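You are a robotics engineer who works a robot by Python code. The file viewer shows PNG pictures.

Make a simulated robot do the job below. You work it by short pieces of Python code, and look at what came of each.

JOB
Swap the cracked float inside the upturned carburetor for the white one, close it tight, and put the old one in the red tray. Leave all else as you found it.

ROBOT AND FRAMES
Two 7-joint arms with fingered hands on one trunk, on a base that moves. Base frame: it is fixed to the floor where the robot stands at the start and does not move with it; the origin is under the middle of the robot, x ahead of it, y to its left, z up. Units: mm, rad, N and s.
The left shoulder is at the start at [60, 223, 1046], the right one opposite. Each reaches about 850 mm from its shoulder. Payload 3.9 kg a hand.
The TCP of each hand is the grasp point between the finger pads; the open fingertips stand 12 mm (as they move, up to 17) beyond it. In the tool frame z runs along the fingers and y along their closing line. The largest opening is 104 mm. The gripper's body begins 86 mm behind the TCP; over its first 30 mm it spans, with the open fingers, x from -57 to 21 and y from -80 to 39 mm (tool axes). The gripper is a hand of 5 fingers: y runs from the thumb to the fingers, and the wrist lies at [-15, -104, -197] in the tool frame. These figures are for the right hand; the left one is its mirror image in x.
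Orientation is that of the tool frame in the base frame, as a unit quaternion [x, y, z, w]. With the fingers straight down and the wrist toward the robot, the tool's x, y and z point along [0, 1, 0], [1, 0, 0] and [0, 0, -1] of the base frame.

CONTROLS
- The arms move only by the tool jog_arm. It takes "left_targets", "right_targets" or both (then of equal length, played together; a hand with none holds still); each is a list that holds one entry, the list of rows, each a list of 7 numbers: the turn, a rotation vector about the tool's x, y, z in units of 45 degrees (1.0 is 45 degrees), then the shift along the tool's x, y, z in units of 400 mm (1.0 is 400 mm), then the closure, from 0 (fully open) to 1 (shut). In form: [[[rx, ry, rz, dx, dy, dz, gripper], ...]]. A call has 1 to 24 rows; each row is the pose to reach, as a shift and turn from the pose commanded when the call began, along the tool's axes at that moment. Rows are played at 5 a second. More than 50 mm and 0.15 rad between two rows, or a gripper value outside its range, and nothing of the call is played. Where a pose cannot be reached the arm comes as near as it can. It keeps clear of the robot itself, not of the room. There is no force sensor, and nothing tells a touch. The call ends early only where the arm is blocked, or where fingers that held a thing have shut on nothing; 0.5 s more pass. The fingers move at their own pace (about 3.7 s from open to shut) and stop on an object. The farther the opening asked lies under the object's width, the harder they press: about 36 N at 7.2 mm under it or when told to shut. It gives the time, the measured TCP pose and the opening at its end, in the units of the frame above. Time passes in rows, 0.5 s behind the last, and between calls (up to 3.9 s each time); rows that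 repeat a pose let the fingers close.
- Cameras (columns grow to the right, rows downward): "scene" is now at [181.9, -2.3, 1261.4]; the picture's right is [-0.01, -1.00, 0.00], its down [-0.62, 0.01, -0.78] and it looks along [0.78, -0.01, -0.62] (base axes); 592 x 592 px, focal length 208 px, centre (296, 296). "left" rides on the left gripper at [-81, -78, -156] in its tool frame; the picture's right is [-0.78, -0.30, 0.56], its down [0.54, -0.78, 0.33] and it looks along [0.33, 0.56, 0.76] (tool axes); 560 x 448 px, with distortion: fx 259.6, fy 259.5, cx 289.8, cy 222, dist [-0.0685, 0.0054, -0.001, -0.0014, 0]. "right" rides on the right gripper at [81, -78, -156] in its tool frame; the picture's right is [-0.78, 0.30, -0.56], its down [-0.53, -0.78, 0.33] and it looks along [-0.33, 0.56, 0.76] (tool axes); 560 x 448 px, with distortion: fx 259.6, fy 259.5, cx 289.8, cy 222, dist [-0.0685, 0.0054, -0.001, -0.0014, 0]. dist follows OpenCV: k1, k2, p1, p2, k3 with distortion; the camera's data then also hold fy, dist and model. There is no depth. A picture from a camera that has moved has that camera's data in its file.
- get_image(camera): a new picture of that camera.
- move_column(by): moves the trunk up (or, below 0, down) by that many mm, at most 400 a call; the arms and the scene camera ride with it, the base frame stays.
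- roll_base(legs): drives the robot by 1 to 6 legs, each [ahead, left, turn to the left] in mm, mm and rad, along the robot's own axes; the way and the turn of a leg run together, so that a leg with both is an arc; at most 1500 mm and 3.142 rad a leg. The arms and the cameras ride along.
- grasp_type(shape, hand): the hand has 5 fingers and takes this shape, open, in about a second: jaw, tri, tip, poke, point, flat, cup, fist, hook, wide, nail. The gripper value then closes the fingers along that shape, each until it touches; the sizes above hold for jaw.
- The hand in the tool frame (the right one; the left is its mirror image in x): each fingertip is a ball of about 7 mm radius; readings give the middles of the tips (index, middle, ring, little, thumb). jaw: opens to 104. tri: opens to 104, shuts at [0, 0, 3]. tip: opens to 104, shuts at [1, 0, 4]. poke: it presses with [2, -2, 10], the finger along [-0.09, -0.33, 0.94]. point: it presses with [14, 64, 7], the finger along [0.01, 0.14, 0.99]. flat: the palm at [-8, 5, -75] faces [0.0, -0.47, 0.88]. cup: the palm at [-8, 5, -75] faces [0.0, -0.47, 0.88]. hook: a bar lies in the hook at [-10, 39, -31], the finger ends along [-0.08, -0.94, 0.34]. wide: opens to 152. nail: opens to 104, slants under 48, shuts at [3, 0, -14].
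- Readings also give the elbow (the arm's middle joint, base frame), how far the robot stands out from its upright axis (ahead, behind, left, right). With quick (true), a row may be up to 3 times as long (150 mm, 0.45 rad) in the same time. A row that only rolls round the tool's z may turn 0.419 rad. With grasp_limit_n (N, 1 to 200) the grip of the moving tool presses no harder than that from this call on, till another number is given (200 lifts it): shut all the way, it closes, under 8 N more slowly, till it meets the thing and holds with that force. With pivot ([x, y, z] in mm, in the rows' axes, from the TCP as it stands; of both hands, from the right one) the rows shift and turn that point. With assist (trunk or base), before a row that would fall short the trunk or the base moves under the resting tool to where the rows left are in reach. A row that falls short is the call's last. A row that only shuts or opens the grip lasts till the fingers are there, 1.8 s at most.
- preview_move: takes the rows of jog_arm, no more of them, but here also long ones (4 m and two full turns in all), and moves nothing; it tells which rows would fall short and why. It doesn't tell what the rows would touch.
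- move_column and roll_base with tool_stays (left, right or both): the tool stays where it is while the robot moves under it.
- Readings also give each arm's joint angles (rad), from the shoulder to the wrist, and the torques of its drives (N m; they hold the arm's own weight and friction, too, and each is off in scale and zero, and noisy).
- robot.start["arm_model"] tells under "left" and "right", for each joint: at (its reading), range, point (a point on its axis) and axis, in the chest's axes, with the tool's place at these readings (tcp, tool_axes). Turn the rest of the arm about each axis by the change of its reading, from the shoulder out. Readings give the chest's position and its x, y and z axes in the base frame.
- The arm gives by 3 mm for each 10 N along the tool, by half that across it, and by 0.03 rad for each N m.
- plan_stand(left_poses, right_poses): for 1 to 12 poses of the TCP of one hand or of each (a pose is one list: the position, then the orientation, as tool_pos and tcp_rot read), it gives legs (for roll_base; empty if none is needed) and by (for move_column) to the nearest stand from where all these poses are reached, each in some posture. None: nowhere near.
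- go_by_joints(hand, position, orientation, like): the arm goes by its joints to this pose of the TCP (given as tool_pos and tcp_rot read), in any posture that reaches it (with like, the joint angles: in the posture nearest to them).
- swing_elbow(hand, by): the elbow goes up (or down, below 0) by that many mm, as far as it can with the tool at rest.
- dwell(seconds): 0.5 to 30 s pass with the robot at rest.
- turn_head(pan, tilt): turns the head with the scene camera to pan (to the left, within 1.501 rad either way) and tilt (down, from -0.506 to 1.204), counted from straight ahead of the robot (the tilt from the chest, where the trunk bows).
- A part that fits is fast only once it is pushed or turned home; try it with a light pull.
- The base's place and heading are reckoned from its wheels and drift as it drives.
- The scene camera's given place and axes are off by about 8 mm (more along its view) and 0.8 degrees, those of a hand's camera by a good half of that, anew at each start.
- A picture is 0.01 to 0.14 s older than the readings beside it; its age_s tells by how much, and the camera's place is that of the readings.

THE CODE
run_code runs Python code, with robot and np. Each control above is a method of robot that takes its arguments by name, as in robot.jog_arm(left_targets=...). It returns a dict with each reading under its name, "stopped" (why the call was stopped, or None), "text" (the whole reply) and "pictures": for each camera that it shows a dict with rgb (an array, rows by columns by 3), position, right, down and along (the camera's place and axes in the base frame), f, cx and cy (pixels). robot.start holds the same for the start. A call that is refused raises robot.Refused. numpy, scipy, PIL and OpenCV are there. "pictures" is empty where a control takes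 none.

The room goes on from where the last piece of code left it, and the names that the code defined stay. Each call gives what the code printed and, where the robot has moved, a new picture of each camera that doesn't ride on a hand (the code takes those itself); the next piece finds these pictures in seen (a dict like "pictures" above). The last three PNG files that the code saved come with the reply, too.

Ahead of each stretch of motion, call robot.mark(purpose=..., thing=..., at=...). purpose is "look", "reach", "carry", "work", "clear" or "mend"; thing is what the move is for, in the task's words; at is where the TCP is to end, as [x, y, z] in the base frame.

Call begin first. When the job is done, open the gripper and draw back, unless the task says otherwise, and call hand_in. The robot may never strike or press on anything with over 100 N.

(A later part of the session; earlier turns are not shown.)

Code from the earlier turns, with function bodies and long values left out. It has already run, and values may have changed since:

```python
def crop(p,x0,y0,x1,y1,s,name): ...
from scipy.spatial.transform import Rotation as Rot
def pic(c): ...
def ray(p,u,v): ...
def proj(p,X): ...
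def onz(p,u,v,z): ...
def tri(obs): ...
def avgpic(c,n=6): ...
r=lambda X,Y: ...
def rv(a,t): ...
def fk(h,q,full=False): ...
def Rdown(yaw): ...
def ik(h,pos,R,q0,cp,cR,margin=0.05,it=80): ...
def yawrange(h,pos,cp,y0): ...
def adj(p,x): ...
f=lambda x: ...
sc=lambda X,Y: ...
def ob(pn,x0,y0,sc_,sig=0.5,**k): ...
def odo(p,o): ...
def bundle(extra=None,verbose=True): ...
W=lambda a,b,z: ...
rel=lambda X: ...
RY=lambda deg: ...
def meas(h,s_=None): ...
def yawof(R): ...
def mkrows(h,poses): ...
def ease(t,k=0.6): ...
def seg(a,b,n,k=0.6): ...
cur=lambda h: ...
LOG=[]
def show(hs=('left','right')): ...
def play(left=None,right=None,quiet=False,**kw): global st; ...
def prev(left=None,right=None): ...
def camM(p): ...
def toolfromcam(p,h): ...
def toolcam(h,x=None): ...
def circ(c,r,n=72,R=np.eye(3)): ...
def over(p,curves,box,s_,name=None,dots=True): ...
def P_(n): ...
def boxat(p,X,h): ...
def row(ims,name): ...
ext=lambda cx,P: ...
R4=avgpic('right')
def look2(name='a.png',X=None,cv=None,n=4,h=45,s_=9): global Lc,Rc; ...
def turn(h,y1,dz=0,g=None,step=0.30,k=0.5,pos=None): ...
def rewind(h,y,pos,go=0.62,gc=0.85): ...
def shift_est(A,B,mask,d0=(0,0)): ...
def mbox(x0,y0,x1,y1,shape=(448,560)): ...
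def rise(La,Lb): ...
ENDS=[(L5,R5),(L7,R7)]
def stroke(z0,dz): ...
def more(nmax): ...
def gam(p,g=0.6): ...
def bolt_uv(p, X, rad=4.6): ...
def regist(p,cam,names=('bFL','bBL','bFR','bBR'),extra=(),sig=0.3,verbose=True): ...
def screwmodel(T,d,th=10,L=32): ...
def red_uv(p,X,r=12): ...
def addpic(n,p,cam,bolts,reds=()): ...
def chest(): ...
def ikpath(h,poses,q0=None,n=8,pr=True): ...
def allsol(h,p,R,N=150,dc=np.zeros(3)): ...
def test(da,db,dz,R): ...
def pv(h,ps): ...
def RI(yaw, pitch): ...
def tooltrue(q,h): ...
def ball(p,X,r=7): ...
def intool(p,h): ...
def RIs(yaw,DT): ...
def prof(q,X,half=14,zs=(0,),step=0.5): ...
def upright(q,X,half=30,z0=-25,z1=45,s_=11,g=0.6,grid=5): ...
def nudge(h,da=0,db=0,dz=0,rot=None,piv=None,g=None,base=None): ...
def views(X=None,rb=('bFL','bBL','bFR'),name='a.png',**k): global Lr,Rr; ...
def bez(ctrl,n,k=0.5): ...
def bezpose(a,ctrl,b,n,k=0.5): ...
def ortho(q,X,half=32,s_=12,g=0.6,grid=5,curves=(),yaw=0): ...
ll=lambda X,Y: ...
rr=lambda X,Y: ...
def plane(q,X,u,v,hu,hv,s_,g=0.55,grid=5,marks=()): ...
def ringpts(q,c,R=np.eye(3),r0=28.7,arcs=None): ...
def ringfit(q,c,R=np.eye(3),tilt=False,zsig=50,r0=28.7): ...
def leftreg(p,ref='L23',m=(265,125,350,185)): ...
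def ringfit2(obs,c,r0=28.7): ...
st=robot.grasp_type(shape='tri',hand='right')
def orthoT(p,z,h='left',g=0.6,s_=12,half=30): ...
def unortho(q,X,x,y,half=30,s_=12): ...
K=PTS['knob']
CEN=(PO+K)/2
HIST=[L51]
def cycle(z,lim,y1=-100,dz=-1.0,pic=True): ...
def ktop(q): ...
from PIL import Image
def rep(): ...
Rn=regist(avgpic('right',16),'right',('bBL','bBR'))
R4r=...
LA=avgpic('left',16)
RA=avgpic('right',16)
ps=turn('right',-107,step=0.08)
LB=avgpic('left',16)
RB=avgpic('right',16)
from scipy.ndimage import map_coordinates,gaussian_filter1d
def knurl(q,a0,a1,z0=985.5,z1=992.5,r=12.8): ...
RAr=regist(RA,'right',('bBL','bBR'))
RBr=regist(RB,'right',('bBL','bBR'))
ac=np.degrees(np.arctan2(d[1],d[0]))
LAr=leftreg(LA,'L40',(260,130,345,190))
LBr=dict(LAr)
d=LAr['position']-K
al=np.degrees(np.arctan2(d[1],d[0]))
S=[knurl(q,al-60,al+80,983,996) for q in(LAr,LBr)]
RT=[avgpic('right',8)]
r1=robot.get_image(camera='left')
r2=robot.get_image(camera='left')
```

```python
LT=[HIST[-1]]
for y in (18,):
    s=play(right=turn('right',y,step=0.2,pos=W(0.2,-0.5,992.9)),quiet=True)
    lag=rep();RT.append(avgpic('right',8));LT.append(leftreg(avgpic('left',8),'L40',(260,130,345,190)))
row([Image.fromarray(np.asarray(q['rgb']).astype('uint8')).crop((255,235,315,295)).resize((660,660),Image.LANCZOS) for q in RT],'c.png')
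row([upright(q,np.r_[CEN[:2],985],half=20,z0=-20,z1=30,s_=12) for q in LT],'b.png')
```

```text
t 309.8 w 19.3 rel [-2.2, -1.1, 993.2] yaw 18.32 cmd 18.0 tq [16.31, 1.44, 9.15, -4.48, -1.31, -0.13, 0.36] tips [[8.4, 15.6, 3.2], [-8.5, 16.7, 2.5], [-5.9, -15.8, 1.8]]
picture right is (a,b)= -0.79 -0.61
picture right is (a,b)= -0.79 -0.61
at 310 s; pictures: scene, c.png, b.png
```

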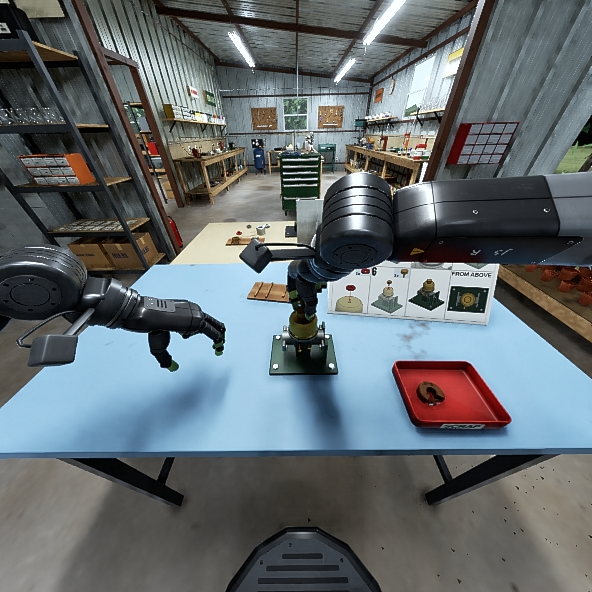

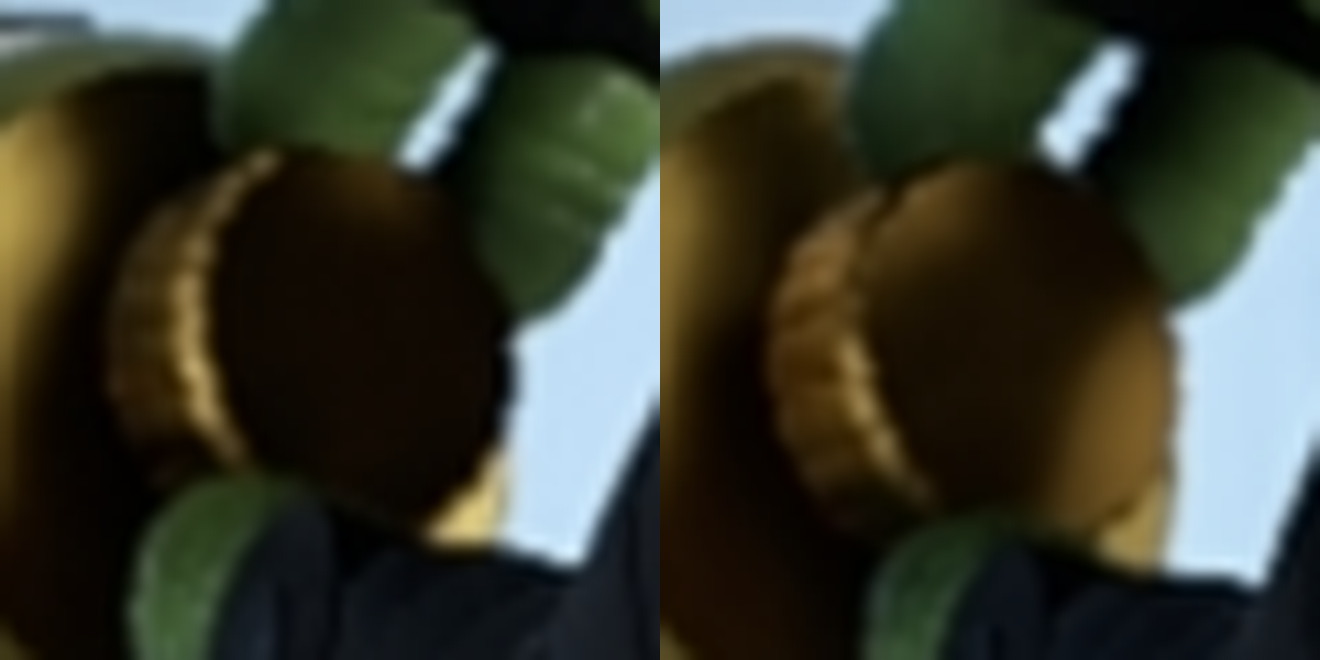

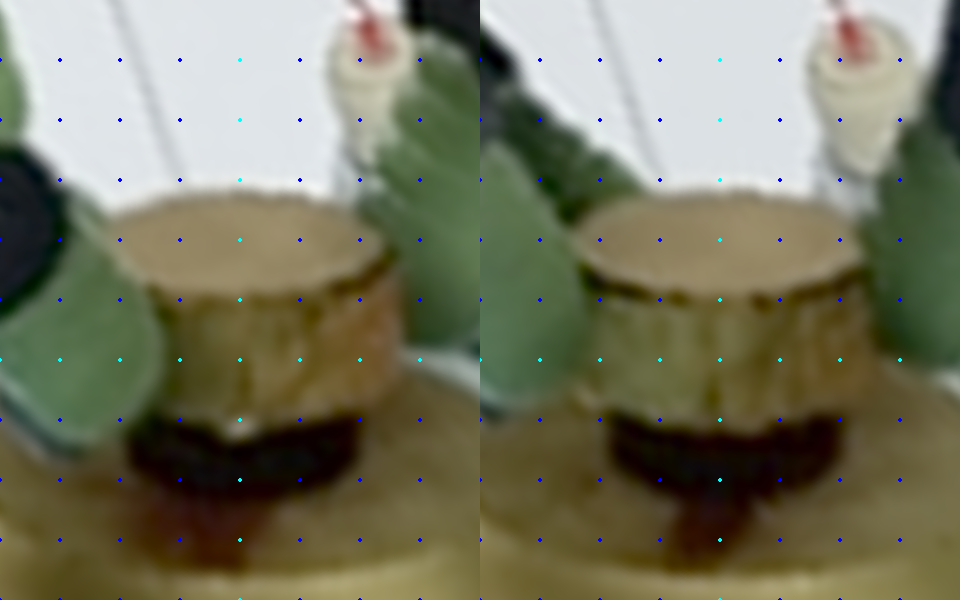

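```python
for y in (-45,-52):
    s=play(right=turn('right',y,step=0.2,pos=W(0.2,-0.5,992.9)),quiet=True)
    lag=rep();RT.append(avgpic('right',12));LT.append(leftreg(avgpic('left',12),'L40',(260,130,345,190)))
    if s:break
row([Image.fromarray(np.asarray(q['rgb']).astype('uint8')).crop((255,235,315,295)).resize((660,660),Image.LANCZOS) for q in RT[-2:]],'c.png')
row([upright(q,np.r_[CEN[:2],985],half=20,z0=-20,z1=30,s_=14) for q in LT[-2:]],'b.png')
```

```text
t 311.9 w 12.7 rel [5.2, 1.9, 993.5] yaw -45.41 cmd -45.0 tq [13.47, 2.44, 6.95, -0.87, 2.95, 1.71, -0.57] tips [[8.0, 10.3, 3.1], [-8.4, 14.9, 3.7], [13.1, 2.7, -2.7]]
t 312.9 w 14.1 rel [5.7, 0.6, 996.9] yaw -52.44 cmd -52.0 tq [12.85, 0.45, 7.16, -0.64, 3.14, 1.29, -0.69] tips [[8.1, 13.9, 4.7], [-8.6, 16.8, 3.3], [12.6, -1.4, -2.1]]
picture right is (a,b)= -0.79 -0.61
picture right is (a,b)= -0.79 -0.61
at 313 s; pictures: scene, c.png, b.png
```

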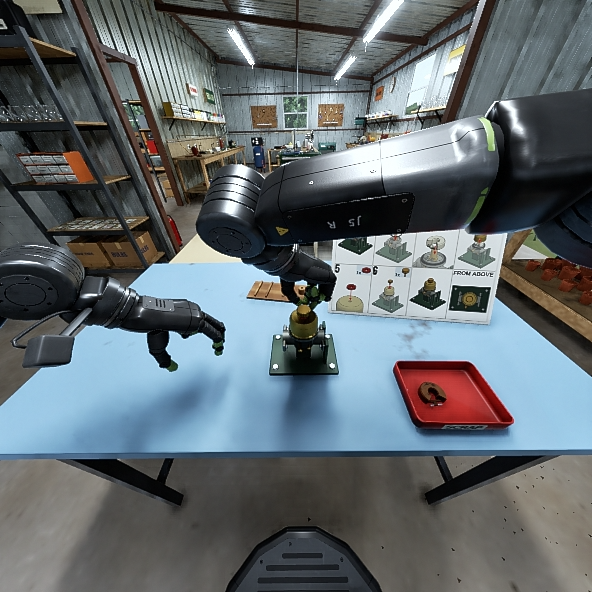

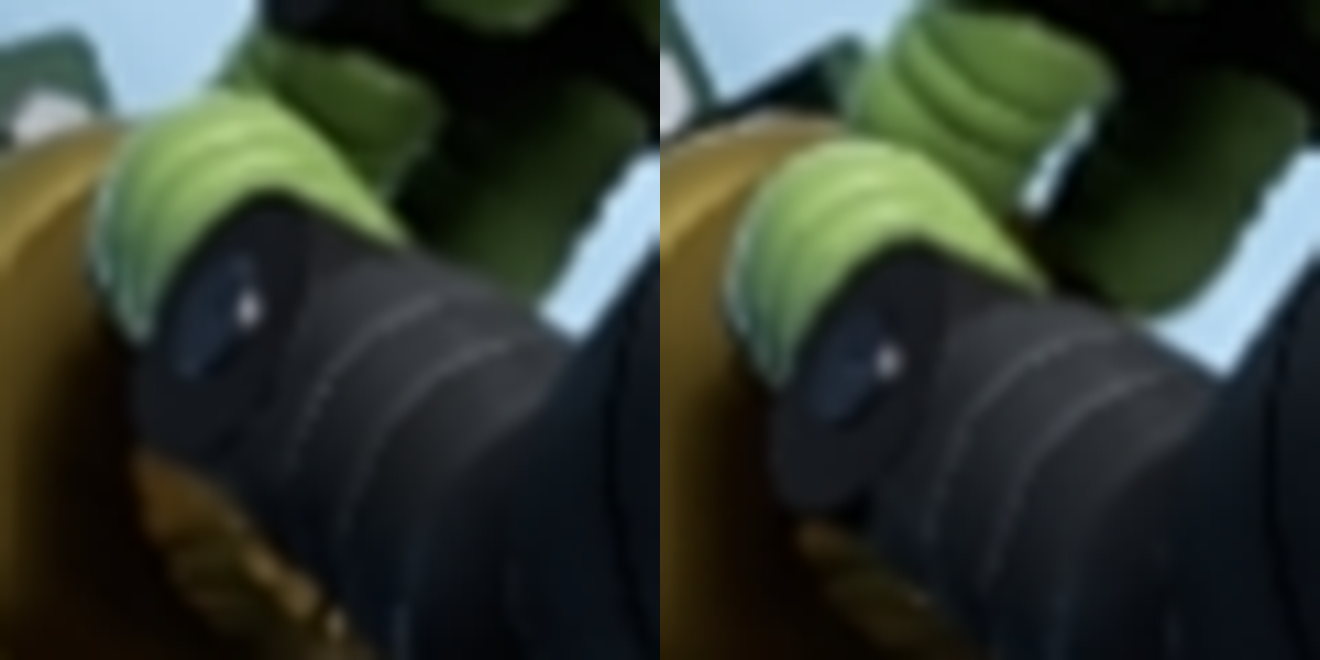

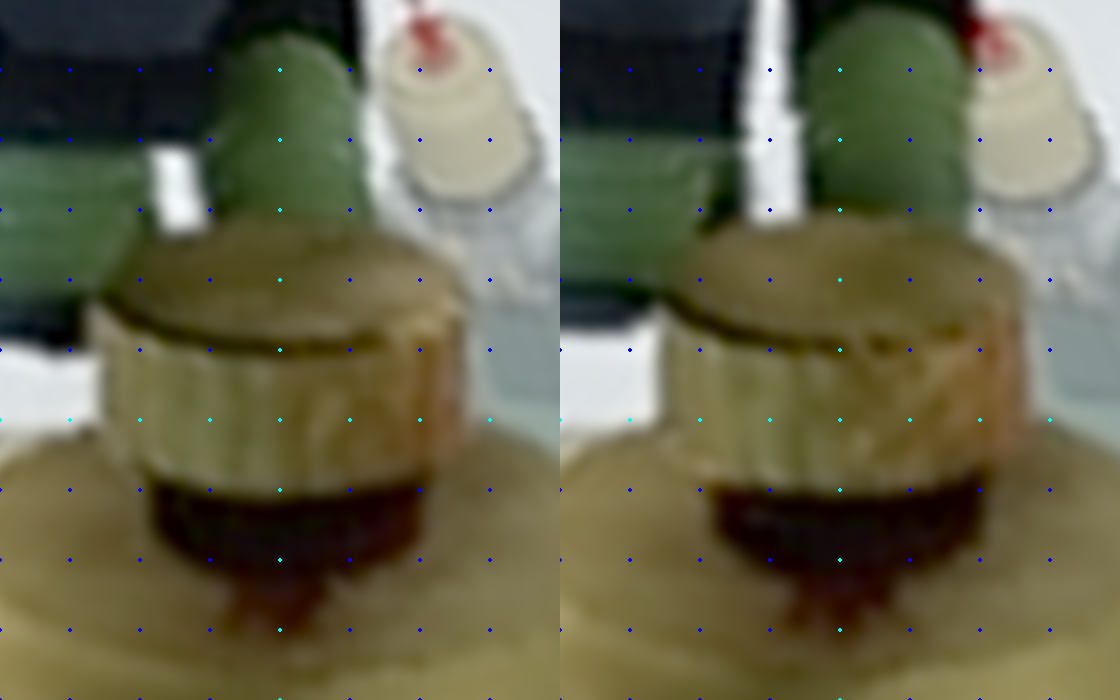

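```python
robot.mark(purpose='clear',thing='thumb screw: let go after the thumb slid off',at=W(0.2,-0.7,1010).tolist())
a=cur('right')
b=(W(3,-1,1010),RY(-52),0.82)
ps=seg(a,b,3)
c=(W(0.2,-0.7,1011),RY(-52),0.62)
ps+=seg(b,c,2)+[c]
play(right=ps,grasp_limit_n=4,quiet=True);rep()
LC=leftreg(avgpic('left',16),'L40',(260,130,345,190));RC=avgpic('right',12)
print(ktop(LC),ktop(HIST[-1]))
row([upright(q,np.r_[CEN[:2],985],half=20,z0=-20,z1=30,s_=12) for q in (HIST[-1],LT[-1],LC)],'b.png')
row([Image.fromarray(np.asarray(q['rgb']).astype('uint8')).crop((200,190,340,330)).resize((900,900),Image.LANCZOS) for q in [RC]],'c.png')
```

```text
t 314.4 w 36.2 rel [0.6, 0.3, 1010.3] yaw -51.93 cmd -52.0 tq [15.27, 4.28, 6.6, -4.03, -0.5, 0.41, 0.06] tips [[7.8, 26.0, 3.4], [-9.5, 26.9, 3.4], [-0.1, -27.8, 3.4]]
(np.float64(18.95), np.float64(42.08), np.float64(23.13)) (np.float64(15.91), np.float64(41.98), np.float64(26.07))
picture right is (a,b)= -0.79 -0.61
picture right is (a,b)= -0.79 -0.61
picture right is (a,b)= -0.79 -0.61
at 314 s; pictures: scene, b.png, c.png
```

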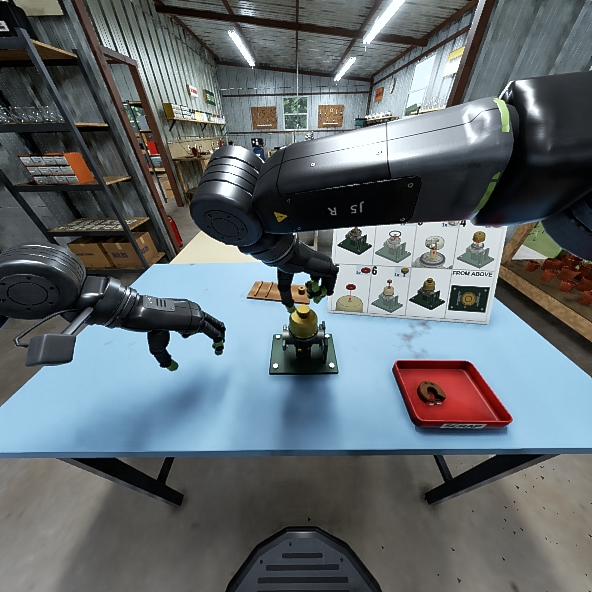

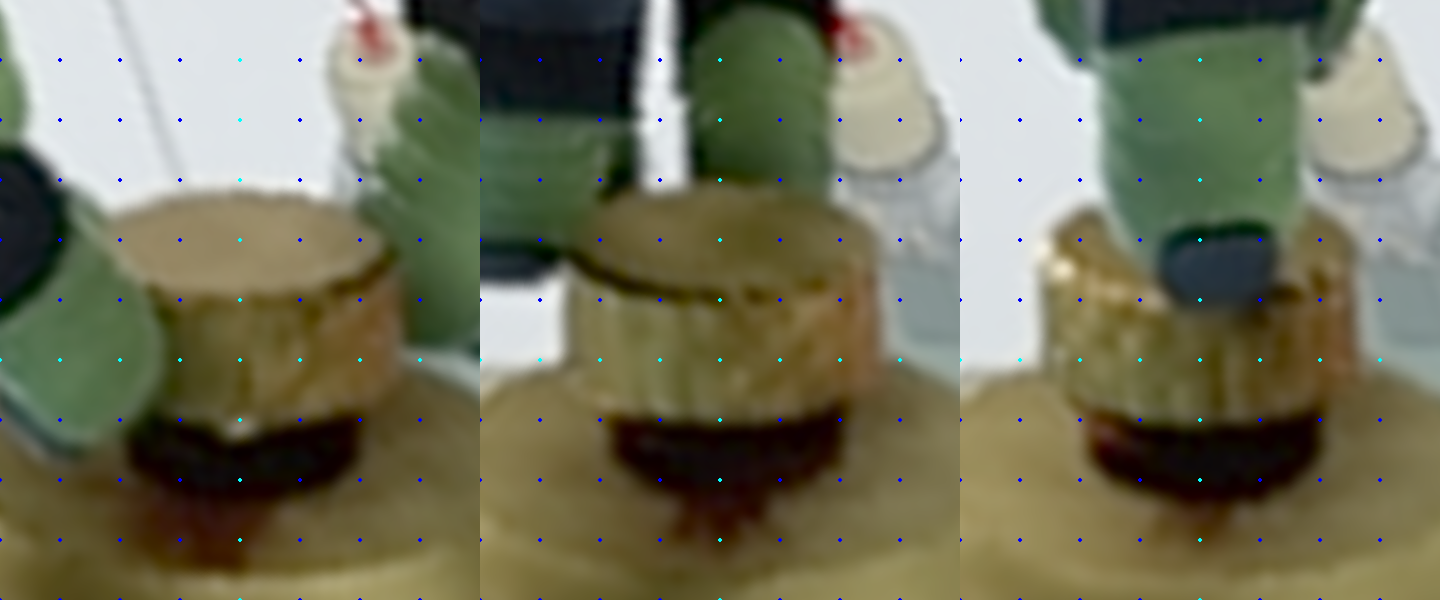

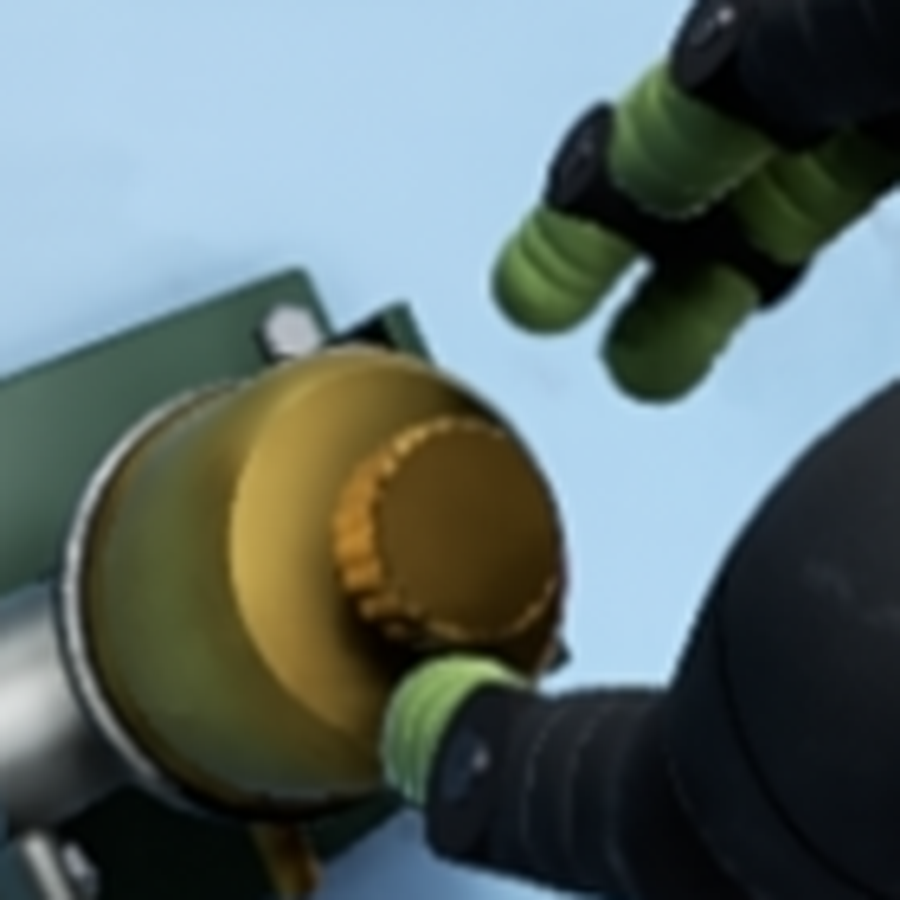

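```python
robot.mark(purpose='mend',thing='thumb screw: grip anew to turn it tight',at=W(0.2,-0.7,993).tolist())
ps=turn('right',55,g=0.62,step=0.33,pos=W(0.2,-0.7,993.0))
ps+=[(ps[-1][0],ps[-1][1],0.85)]
play(right=ps,grasp_limit_n=22,quiet=True);rep()
HIST.append(leftreg(avgpic('left',12),'L40',(260,130,345,190)))
print([tuple(map(float,ktop(q))) for q in HIST])
RT=[avgpic('right',8)];LT=[HIST[-1]]
row([upright(q,np.r_[CEN[:2],985],half=20,z0=-20,z1=30,s_=12) for q in HIST[-3:]],'b.png')
```

```text
Traceback (most recent call last):
  File "code101", line 4, in <module>
    play(right=ps,grasp_limit_n=22,quiet=True);rep()
    ~~~~^^^^^^^^^^^^^^^^^^^^^^^^^^^^^^^^^^^^^^
  File "code10", line 37, in play
    st=robot.jog_arm(**a,**kw);LOG.append({k:v for k,v in st.items() if k!='pictures'})
Refused: row 2 steps farther than a row can; nothing moved
at 314 s; pictures: scene
```

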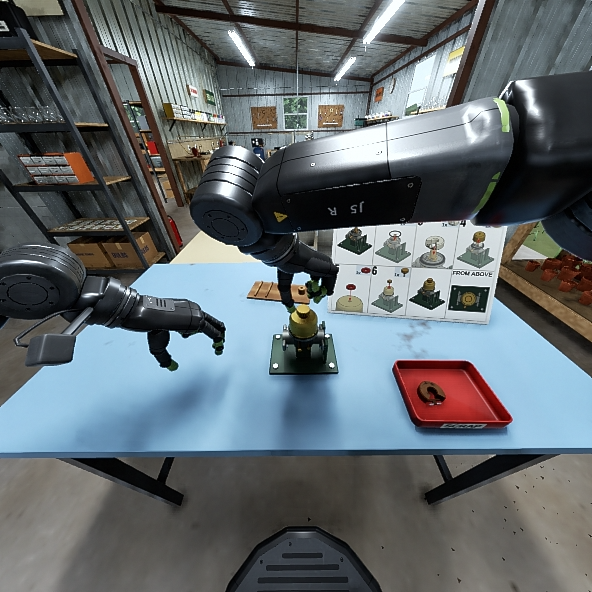

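```python
robot.mark(purpose='mend',thing='thumb screw: grip anew to turn it tight',at=W(0.2,-0.7,993).tolist())
ps=turn('right',55,g=0.62,step=0.145,pos=W(0.2,-0.7,993.0))
ps+=[(ps[-1][0],ps[-1][1],0.85)]
play(right=ps,grasp_limit_n=22,quiet=True);rep()
HIST.append(leftreg(avgpic('left',12),'L40',(260,130,345,190)))
print([tuple(map(float,ktop(q))) for q in HIST])
RT=[avgpic('right',8)];LT=[HIST[-1]]
row([upright(q,np.r_[CEN[:2],985],half=20,z0=-20,z1=30,s_=12) for q in HIST[-3:]],'b.png')
```

```text
t 319.5 w 18.3 rel [-0.3, -1.4, 992.0] yaw 54.73 cmd 55.0 tq [16.7, 0.43, 10.05, -2.35, 0.11, -0.6, 0.18] tips [[9.7, 15.6, 3.8], [-8.0, 14.6, 4.7], [-0.3, -17.9, 2.9]]
[(11.9, 41.99, 30.09), (12.27, 41.94, 29.67), (12.64, 41.9, 29.27), (13.07, 41.97, 28.89), (13.51, 42.02, 28.51), (13.86, 41.98, 28.13), (14.28, 41.89, 27.62), (14.66, 41.96, 27.3), (15.09, 42.05, 26.95), (15.61, 42.09, 26.48), (15.91, 41.98, 26.07), (15.88, 41.86, 25.98)]
picture right is (a,b)= -0.79 -0.61
picture right is (a,b)= -0.79 -0.61
picture right is (a,b)= -0.79 -0.61
at 320 s; pictures: scene, b.png
```

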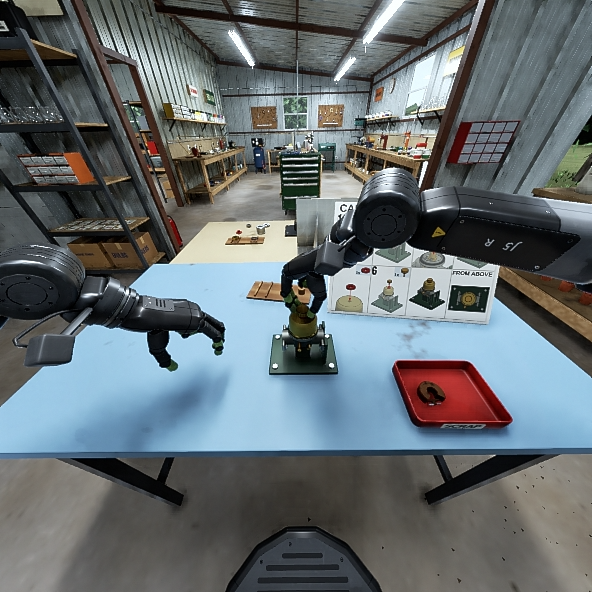

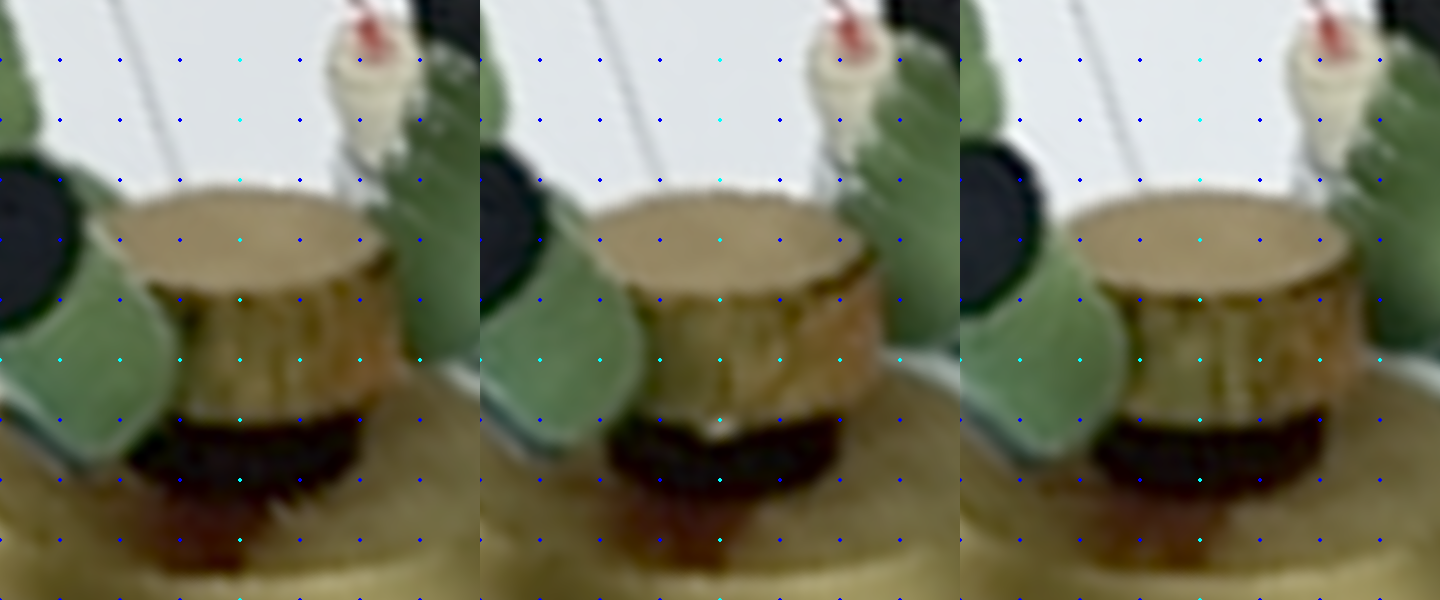

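```python
robot.mark(purpose='work',thing='thumb screw: turn it tight',at=W(0.2,-0.7,993).tolist())
for y in (33,):
    s=play(right=turn('right',y,step=0.14),quiet=True)
    lag=rep();RT.append(avgpic('right',12));LT.append(leftreg(avgpic('left',12),'L40',(260,130,345,190)))
def rc(q):
    a=np.asarray(q['rgb']).astype(float)[235:295,255:315];a=255*(a/255)**0.55
    return Image.fromarray(a.astype('uint8')).resize((600,600),Image.LANCZOS)
row([rc(q) for q in RT[-2:]],'c.png')
row([upright(q,np.r_[CEN[:2],985],half=20,z0=-15,z1=20,s_=16) for q in LT[-2:]],'b.png')
```

```text
t 321.0 w 18.3 rel [-0.9, 0.4, 992.1] yaw 33.41 cmd 33.0 tq [17.17, 2.43, 9.61, -3.5, -0.82, 0.08, 0.29] tips [[9.1, 14.3, 4.4], [-7.6, 15.2, 4.0], [-5.6, -18.6, 1.8]]
picture right is (a,b)= -0.79 -0.61
picture right is (a,b)= -0.79 -0.61
at 321 s; pictures: scene, c.png, b.png
```

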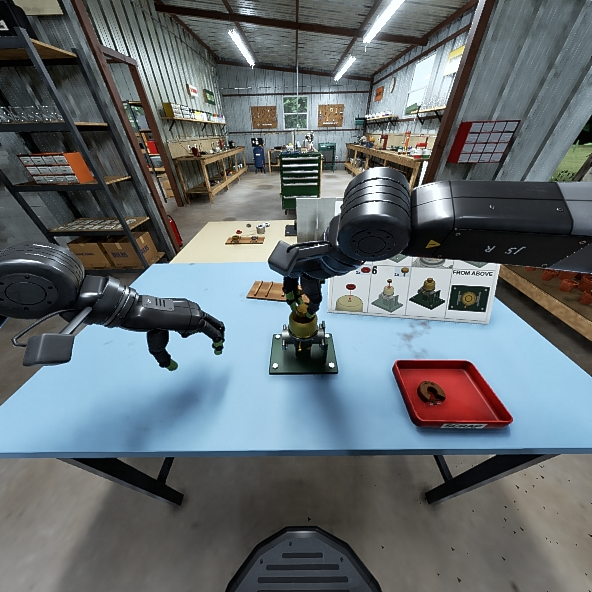

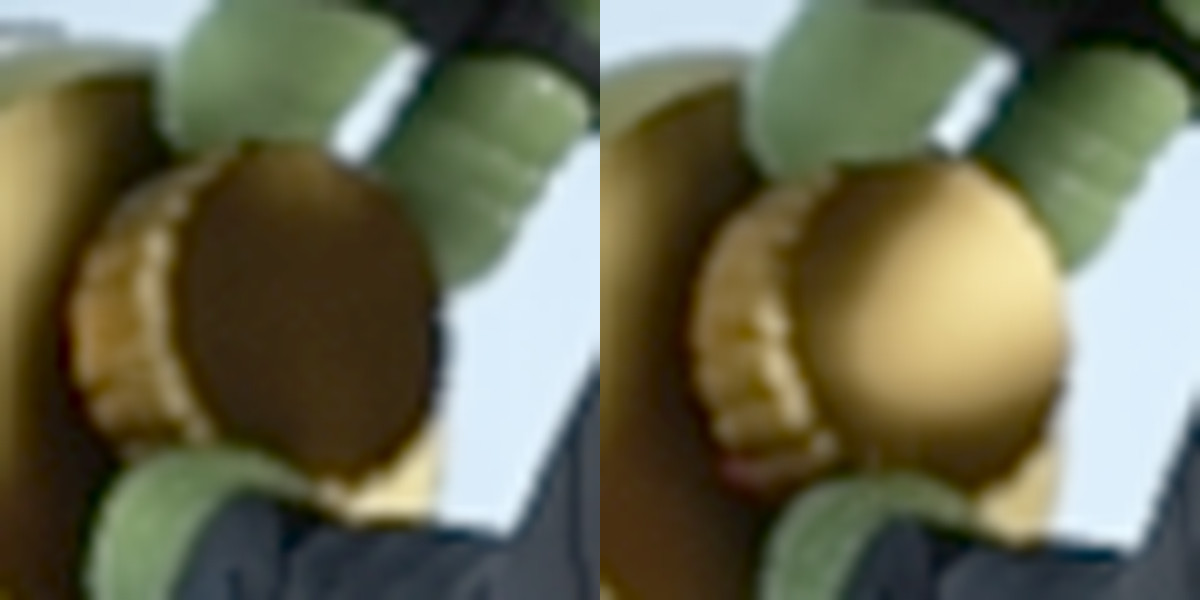

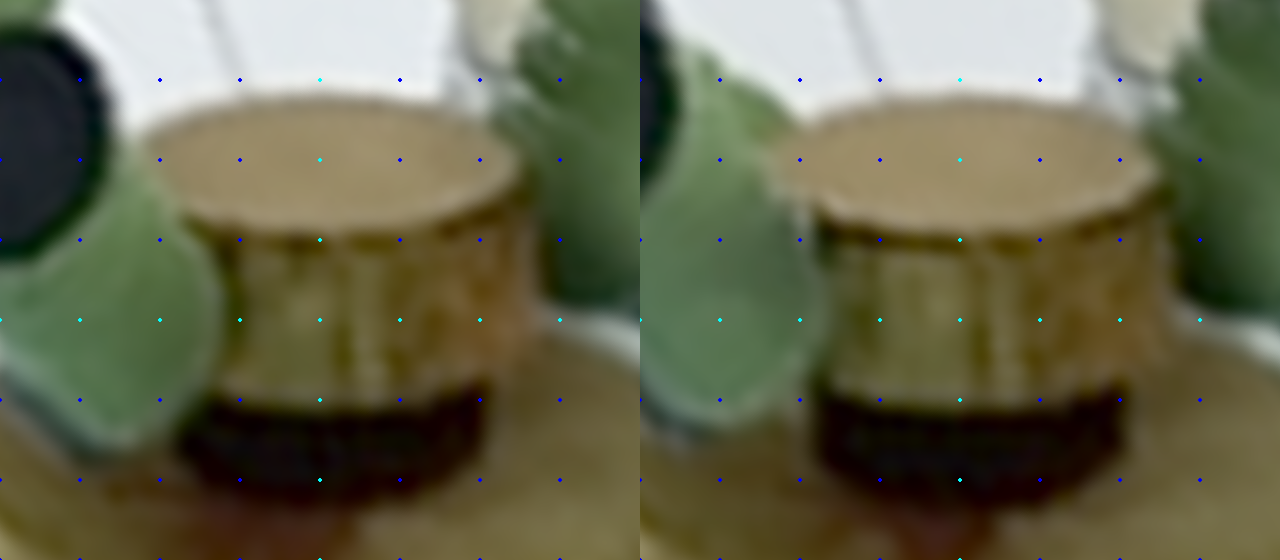

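```python
robot.mark(purpose='work',thing='thumb screw: last snug turn at full grip',at=W(0.2,-0.7,993).tolist())
p,R_,g=cur('right')
play(right=[(p,R_,0.66),(p,R_,0.85)],grasp_limit_n=200,quiet=True);rep()
RT=[avgpic('right',12)];LT=[leftreg(avgpic('left',12),'L40',(260,130,345,190))]
x0=st['right_fingertips'][4][0]
for y in (11,):
    s=play(right=turn('right',y,step=0.14),quiet=True)
    lag=rep();RT.append(avgpic('right',12));LT.append(leftreg(avgpic('left',12),'L40',(260,130,345,190)))
row([rc(q) for q in RT[-2:]],'c.png')
row([upright(q,np.r_[CEN[:2],985],half=20,z0=-15,z1=20,s_=16) for q in LT[-2:]],'b.png')
```

```text
t 323.3 w 18.9 rel [-0.8, 0.5, 993.9] yaw 32.93 cmd 33.0 tq [16.2, 0.73, 9.24, -3.32, -0.78, -0.29, 0.09] tips [[9.5, 15.5, 3.9], [-9.3, 16.1, 4.2], [-0.5, -17.4, 2.5]]
t 324.7 w 17.4 rel [-2.2, 0.2, 992.9] yaw 11.1 cmd 11.0 tq [15.76, 2.27, 7.69, -4.75, -1.23, 0.48, 0.17] tips [[9.8, 14.0, 4.6], [-9.4, 16.8, 4.1], [-4.9, -17.9, 3.2]]
picture right is (a,b)= -0.79 -0.61
picture right is (a,b)= -0.79 -0.61
at 325 s; pictures: scene, c.png, b.png
```

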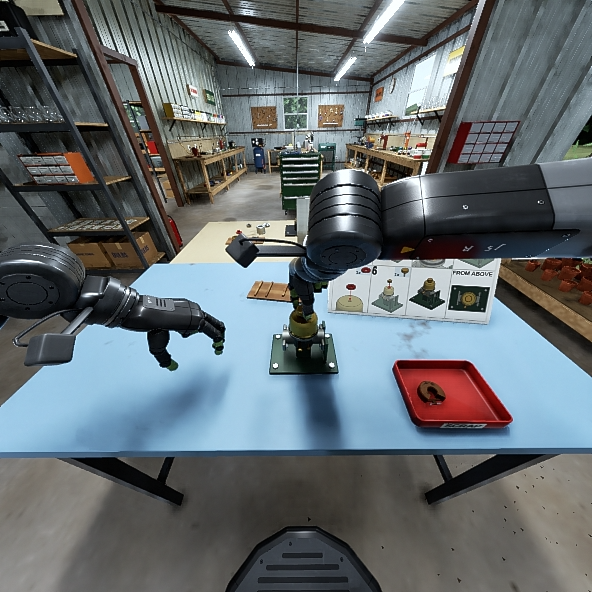

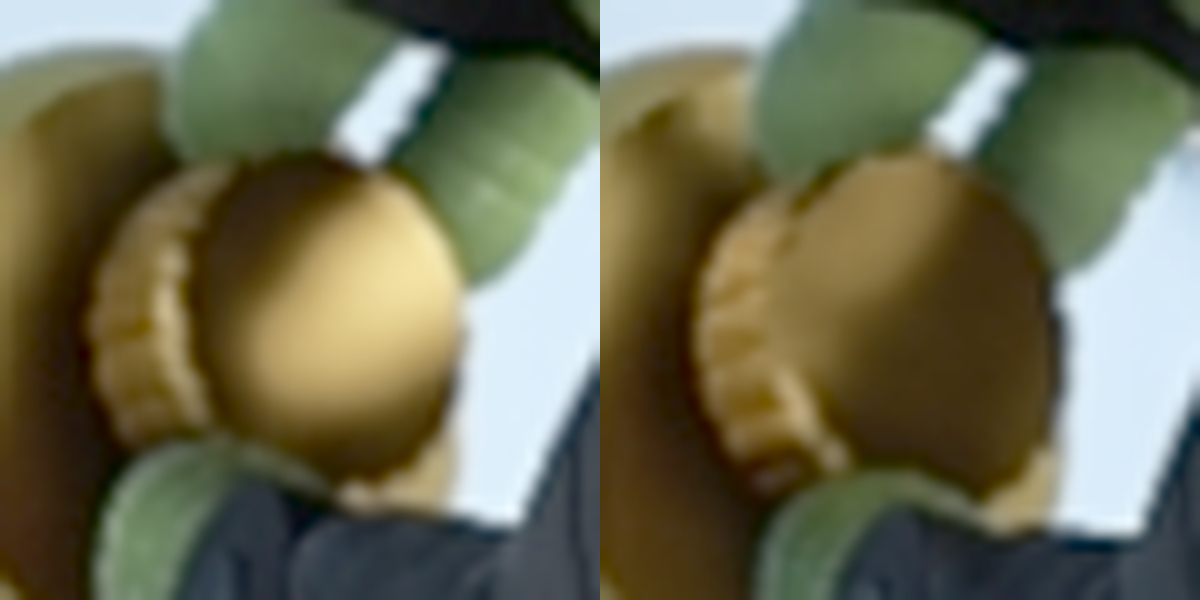

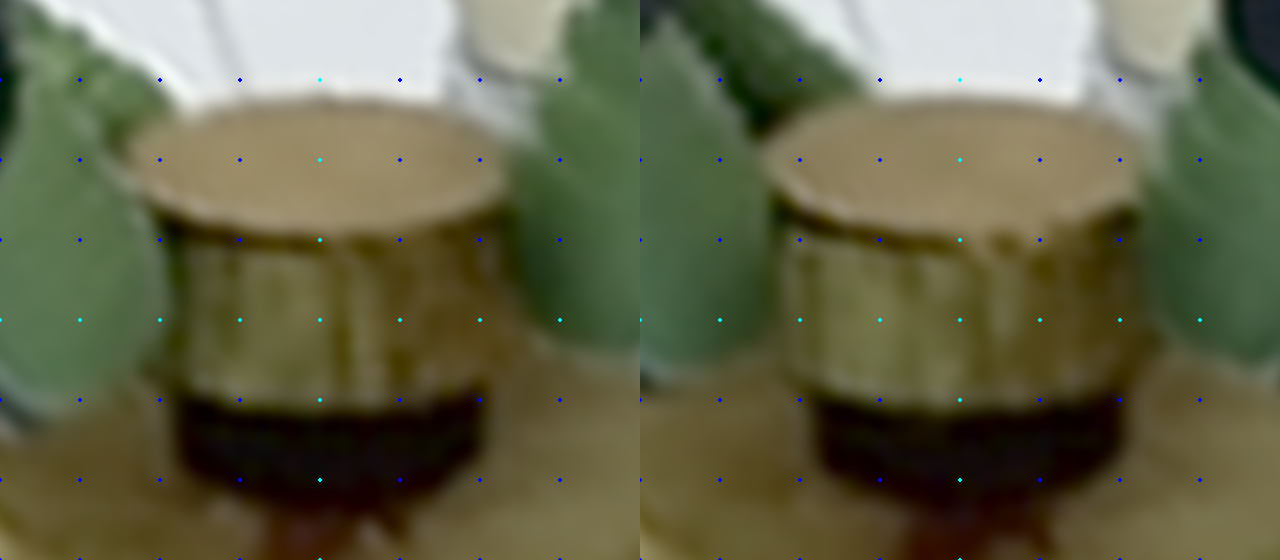

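```python
AM=robot.start['arm_model']['right'];print(AM)
```

```text
{'at': [1.79699, 0.91298, -0.6929, 1.6715, -1.90747, 1.96821, -2.60927], 'range': [[-1.15192, 2.96706], [-0.40143, 2.56563], [-2.56563, 2.56563], [0.03491, 2.51327], [-2.86234, 2.86234], [-2.00713, 2.00713], [-3.00197, 3.00197]], 'point': [[37.8, -152.8, 0.5], [37.8, -222.3, 0.5], [96.3, -300.1, 14.2], [239.2, -473.8, 63.2], [276.6, -443.4, 149.5], [329.4, -347.0, 323.3], [369.7, -347.0, 285.9]], 'axis': [[-0.0001, -1.0, 0.0007], [0.2261, -0.0007, -0.9741], [0.5954, -0.7914, 0.1388], [-0.7376, -0.4699, 0.4849], [0.257, 0.4686, 0.8452], [-0.3457, 0.8613, -0.3725], [0.7327, -0.0003, -0.6806]], 'slides': [False, False, False, False, False, False, False], 'tcp': [466.9, -332.1, 147.5], 'tool_axes': [[-0.0002, 1.0, -0.0007], [0.9845, 0.0003, 0.1755], [0.1755, -0.0006, -0.9845]]}
at 325 s; pictures: none, as the robot has not moved
```

```python
def chain(l):
    q=np.array(l['right_joint angles'])-np.array(AM['at']);C=np.array(l['chest axes']).T;c=np.array(l['chest position'])
    Rr_=np.eye(3);t=np.zeros(3);P=[];A=[];Rs=[]
    for i in range(7):
        p0=np.array(AM['point'][i]);a0=np.array(AM['axis'][i]);P.append(C@(Rr_@p0+t)+c);A.append(C@Rr_@a0)
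        Q=Rot.from_rotvec(a0*q[i]).as_matrix();t=Rr_@(p0-Q@p0)+t;Rr_=Rr_@Q;Rs.append(C@Rr_)
    return np.array(P)/1e3,np.array(A),Rs,(C@(Rr_@np.array(AM['tcp'])+t)+c)/1e3
LL=[l for l in LOG if 'right_joint angles' in l]
CH=[chain(l) for l in LL];TQ=np.array([l['right_joint torques'] for l in LL])
contact=np.array([np.linalg.norm(rel(np.array(l['right_tool_pos']))[:2])<9 and l['right_tool_pos'][2]<1002 and l['right_width']<27 for l in LL])
print(len(LL),contact.sum())
print('J7 axis in tool',np.array(AM['tool_axes'])@np.array(AM['axis'][6]))
def feats(ch,j):
    P,A,Rs,_=ch;f=[1.]
    for k in range(j,7):
        for e in range(3):f.append(A[j]@np.cross(Rs[k][:,e],[0,0,1.]))
    return f
RES=np.zeros_like(TQ);SD=[]
for j in range(7):
    F=np.array([feats(c,j) for c in CH]);m=~contact
    for it in range(4):
        w=np.linalg.solve(F[m].T@F[m]+1e-3*np.eye(F.shape[1]),F[m].T@TQ[m,j]);r=TQ[:,j]-F@w;sd=1.48*np.median(abs(r[~contact]));m=~contact&(abs(r)<3.5*sd)
    RES[:,j]=r;SD.append(r[m].std())
SD=np.array(SD);print('sd',SD.round(2))
for i,l in enumerate(LL):
    if not contact[i]:continue
    P,A,Rs,tc=CH[i];pk=np.r_[K[:2],989]/1e3
    J=np.c_[np.cross(A,pk-P),A]
    S0=np.diag(np.array([15,15,15,0.12,0.12,1.5])**2)
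    G=S0@J.T@np.linalg.inv(J@S0@J.T+np.diag((1.2*SD)**2));w=G@RES[i];Cv=S0-G@J@S0
    print(l['time_s'],round(yawof(Rot.from_quat(l['right_tcp_rot']).as_matrix()),2),'F',w[:3].round(1),'Mz',round(w[5],2),'+-',round(np.sqrt(Cv[5,5]),2),'thumb x',l['right_fingertips'][4][0])
```

```text
98 52
J7 axis in tool [2.9880000e-05 6.0189776e-01 7.9863973e-01]
sd [0.36 0.45 0.21 0.16 0.06 0.05 0.05]
13.1 -99.9 F [ 1.  -3.6 -0.3] Mz -0.11 +- 0.08 thumb x 1.2
16.0 54.96 F [2.6 2.  3.1] Mz 0.04 +- 0.09 thumb x -0.4
20.7 -100.01 F [0.5 0.7 0.8] Mz -0.08 +- 0.08 thumb x 0.4
23.7 55.07 F [0.3 2.4 2.7] Mz 0.01 +- 0.09 thumb x 0.2
28.6 -100.01 F [0.8 2.  1.8] Mz 0.01 +- 0.08 thumb x -0.9
31.6 54.84 F [ 0.9 -0.6  6.8] Mz 0.06 +- 0.09 thumb x 0.4
36.7 -99.79 F [-1.1 -2.   0.7] Mz -0.03 +- 0.08 thumb x -1.5
39.6 55.07 F [0.2 0.2 6.5] Mz -0.11 +- 0.09 thumb x 0.4
44.6 -99.9 F [ 2.9 -0.2 -0.9] Mz 0.01 +- 0.08 thumb x -0.4
47.5 55.18 F [-0.7  3.4  2.4] Mz 0.06 +- 0.09 thumb x 0.7
52.3 -99.78 F [ 2.5 -1.2 -0.1] Mz -0.07 +- 0.08 thumb x -0.4
55.2 55.3 F [-1.2  1.7  5. ] Mz -0.0 +- 0.09 thumb x -0.2
59.8 -99.79 F [ 0.5 -2.4 -0.2] Mz -0.07 +- 0.08 thumb x -0.1
62.7 54.96 F [-0.8  2.   6.6] Mz -0.05 +- 0.09 thumb x 0.8
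67.2 -99.78 F [ 2.3 -1.6  1.2] Mz -0.04 +- 0.08 thumb x 0.6
70.2 54.96 F [-2.9  1.   6.9] Mz -0.01 +- 0.09 thumb x 0.4
76.1 -100.01 F [ 1.1 -2.5 -0.5] Mz -0.05 +- 0.08 thumb x 0.3
79.1 55.07 F [ 2.9 -1.4  3.8] Mz 0.05 +- 0.09 thumb x 0.3
84.0 -100.01 F [ 1.1 -0.9  0.2] Mz -0.01 +- 0.08 thumb x 1.2
87.0 55.07 F [-0.4  0.5 -0.1] Mz -0.12 +- 0.09 thumb x 0.8
109.3 49.92 F [1.3 0.5 0.4] Mz 0.01 +- 0.1 thumb x -0.5
229.1 54.73 F [ 1.1  2.1 -0.4] Mz 0.01 +- 0.09 thumb x 0.5
232.0 -100.24 F [ 1.  -1.9 -1.2] Mz -0.08 +- 0.08 thumb x -0.4
236.5 54.73 F [0.3 0.5 0.2] Mz 0.02 +- 0.09 thumb x 0.8
239.5 -100.13 F [ 1.8 -3.2 -1.3] Mz -0.01 +- 0.08 thumb x 0.0
244.6 54.73 F [-0.8 -0.   0.8] Mz -0.04 +- 0.09 thumb x 0.0
247.5 -100.01 F [ 0.6  0.1 -0.4] Mz -0.14 +- 0.08 thumb x 0.1
252.1 54.84 F [0.3 0.9 0. ] Mz -0.0 +- 0.09 thumb x -0.1
254.9 -100.36 F [-0.1 -0.  -0.7] Mz -0.09 +- 0.08 thumb x -0.1
259.7 54.84 F [1.  1.2 0.1] Mz -0.03 +- 0.09 thumb x -0.1
262.6 -100.13 F [ 1.7 -1.8 -0.7] Mz -0.07 +- 0.08 thumb x -0.7
267.4 54.6 F [1.  2.  0.5] Mz -0.04 +- 0.09 thumb x 0.2
270.2 -99.79 F [ 2.2 -2.2 -1.2] Mz -0.18 +- 0.08 thumb x 0.2
274.7 54.84 F [ 0.5  1.  -0.4] Mz -0.02 +- 0.09 thumb x 0.2
277.8 -100.01 F [-0.1 -2.4 -3.7] Mz -0.15 +- 0.08 thumb x 0.0
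282.5 54.96 F [-0.3  0.9  0.4] Mz -0.08 +- 0.09 thumb x 0.7
285.5 -100.01 F [ 1.7 -2.  -2.2] Mz 0.02 +- 0.08 thumb x 0.7
290.2 54.84 F [ 0.9  2.3 -0.4] Mz 0.02 +- 0.09 thumb x -0.2
293.1 -100.24 F [ 1.8 -1.8 -2.7] Mz -0.1 +- 0.08 thumb x 0.1
297.7 54.84 F [2.1 3.5 1.3] Mz 0.0 +- 0.09 thumb x 0.1
299.4 0.02 F [-0.3  2.4  1.1] Mz -0.12 +- 0.09 thumb x -2.0
301.0 -49.57 F [2.9 2.8 1.3] Mz -0.22 +- 0.09 thumb x -2.0
302.6 -99.67 F [ 2.9 -0.4  1. ] Mz -0.37 +- 0.08 thumb x -2.0
303.5 -106.56 F [ 3.6 -1.2  0.3] Mz -0.44 +- 0.08 thumb x -1.3
308.2 54.96 F [-0.2  3.1 -0.2] Mz 0.02 +- 0.09 thumb x 0.6
309.8 18.32 F [2.3 1.1 0.9] Mz -0.31 +- 0.09 thumb x -5.9
311.9 -45.41 F [-12.5  -7.7  -1.4] Mz -0.17 +- 0.08 thumb x 13.1
312.9 -52.44 F [-13.4  -5.3  -3.1] Mz -0.08 +- 0.08 thumb x 12.6
319.5 54.73 F [-1.1 -0.3  0.9] Mz -0.06 +- 0.09 thumb x -0.3
321.0 33.41 F [ 0.3 -2.7  2.3] Mz -0.33 +- 0.09 thumb x -5.6
323.3 32.93 F [ 0.9 -0.1  0.1] Mz -0.04 +- 0.09 thumb x -0.5
324.7 11.1 F [ 3.5 -1.1 -0.3] Mz -0.18 +- 0.09 thumb x -4.9
at 325 s; pictures: none, as the robot has not moved
```

```python
for k,v in list(globals().items()):
    if isinstance(v,dict) and 'rgb' in v and 'position' in v and k[0] in 'L':print(k,rel(np.array(v['position'])).round(0).tolist())
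    elif isinstance(v,list) and len(v) and isinstance(v[0],dict) and 'rgb' in v[0]:print('list',k,len(v),rel(np.array(v[0]['position'])).round(0).tolist())
```

```text
L0 [-371.0, 293.0, 1304.0]
L1 [-109.0, 84.0, 1304.0]
L2 [-156.0, 308.0, 1166.0]
L3 [-156.0, 308.0, 1167.0]
L4 [-156.0, 308.0, 1167.0]
Lc [-155.0, 306.0, 1163.0]
L6 [-158.0, 309.0, 1167.0]
L7 [-158.0, 308.0, 1166.0]
L5 [-155.0, 306.0, 1163.0]
L8 [-158.0, 308.0, 1166.0]
L9 [-158.0, 310.0, 1165.0]
L9r [-155.0, 307.0, 1163.0]
L10 [-158.0, 310.0, 1165.0]
L11 [-158.0, 310.0, 1165.0]
L12 [-158.0, 310.0, 1165.0]
Lp_ [-158.0, 308.0, 1166.0]
L13 [-158.0, 310.0, 1165.0]
L14 [-158.0, 310.0, 1165.0]
L14r [-154.0, 306.0, 1164.0]
Lr [-174.0, 225.0, 1096.0]
L15r [-154.0, 306.0, 1164.0]
L16r [-154.0, 306.0, 1164.0]
L17r [-154.0, 306.0, 1164.0]
L18 [-158.0, 309.0, 1165.0]
L18r [-154.0, 306.0, 1164.0]
L19 [-81.0, 75.0, 1150.0]
L19r [-78.0, 72.0, 1147.0]
L20 [-82.0, 77.0, 1117.0]
L20r [-80.0, 75.0, 1114.0]
L21 [-81.0, 78.0, 1126.0]
L21r [-80.0, 74.0, 1122.0]
L22 [-192.0, -173.0, 1024.0]
L23 [-172.0, 212.0, 1089.0]
L22r [-190.0, -176.0, 1022.0]
list RT 2 [-110.0, 24.0, 1150.0]
L33 [-173.0, 213.0, 1088.0]
L33r [-169.0, 211.0, 1086.0]
L34 [-173.0, 214.0, 1088.0]
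L34r [-169.0, 211.0, 1086.0]
L35 [-171.0, 213.0, 1087.0]
L35r [-169.0, 211.0, 1086.0]
L36 [-173.0, 210.0, 1020.0]
L19q [-79.0, 72.0, 1147.0]
L40 [-178.0, 225.0, 1098.0]
L45r [-174.0, 225.0, 1096.0]
L50 [-174.0, 225.0, 1096.0]
L51 [-174.0, 225.0, 1096.0]
list HIST 12 [-174.0, 225.0, 1096.0]
list LT 2 [-174.0, 225.0, 1096.0]
LA [-178.0, 227.0, 1097.0]
LB [-178.0, 227.0, 1097.0]
LAr [-174.0, 225.0, 1096.0]
LBr [-174.0, 225.0, 1096.0]
LC [-174.0, 225.0, 1096.0]
at 325 s; pictures: none, as the robot has not moved
```

```python
names=['L2','L3','L4','L12','L13','L14','L15r','L16r','L17r','L18']
ims=[Image.fromarray(np.asarray(globals()[n]['rgb']).astype('uint8')).crop((238,52,298,112)).resize((300,300),Image.LANCZOS) for n in names]
o=Image.new('RGB',(1500,600))
for i,m in enumerate(ims):o.paste(m,(300*(i%5),300*(i//5)))
o.save('a.png')
ims=[Image.fromarray(np.asarray(e[0]['rgb']).astype('uint8')).crop((238,52,298,112)).resize((300,300),Image.LANCZOS) for e in ENDS]
o=Image.new('RGB',(1500,600))
for i,m in enumerate(ims):o.paste(m,(300*(i%5),300*(i//5)))
o.save('b.png');print(len(ENDS))
```

```text
10
at 325 s; pictures: a.png, b.png
```

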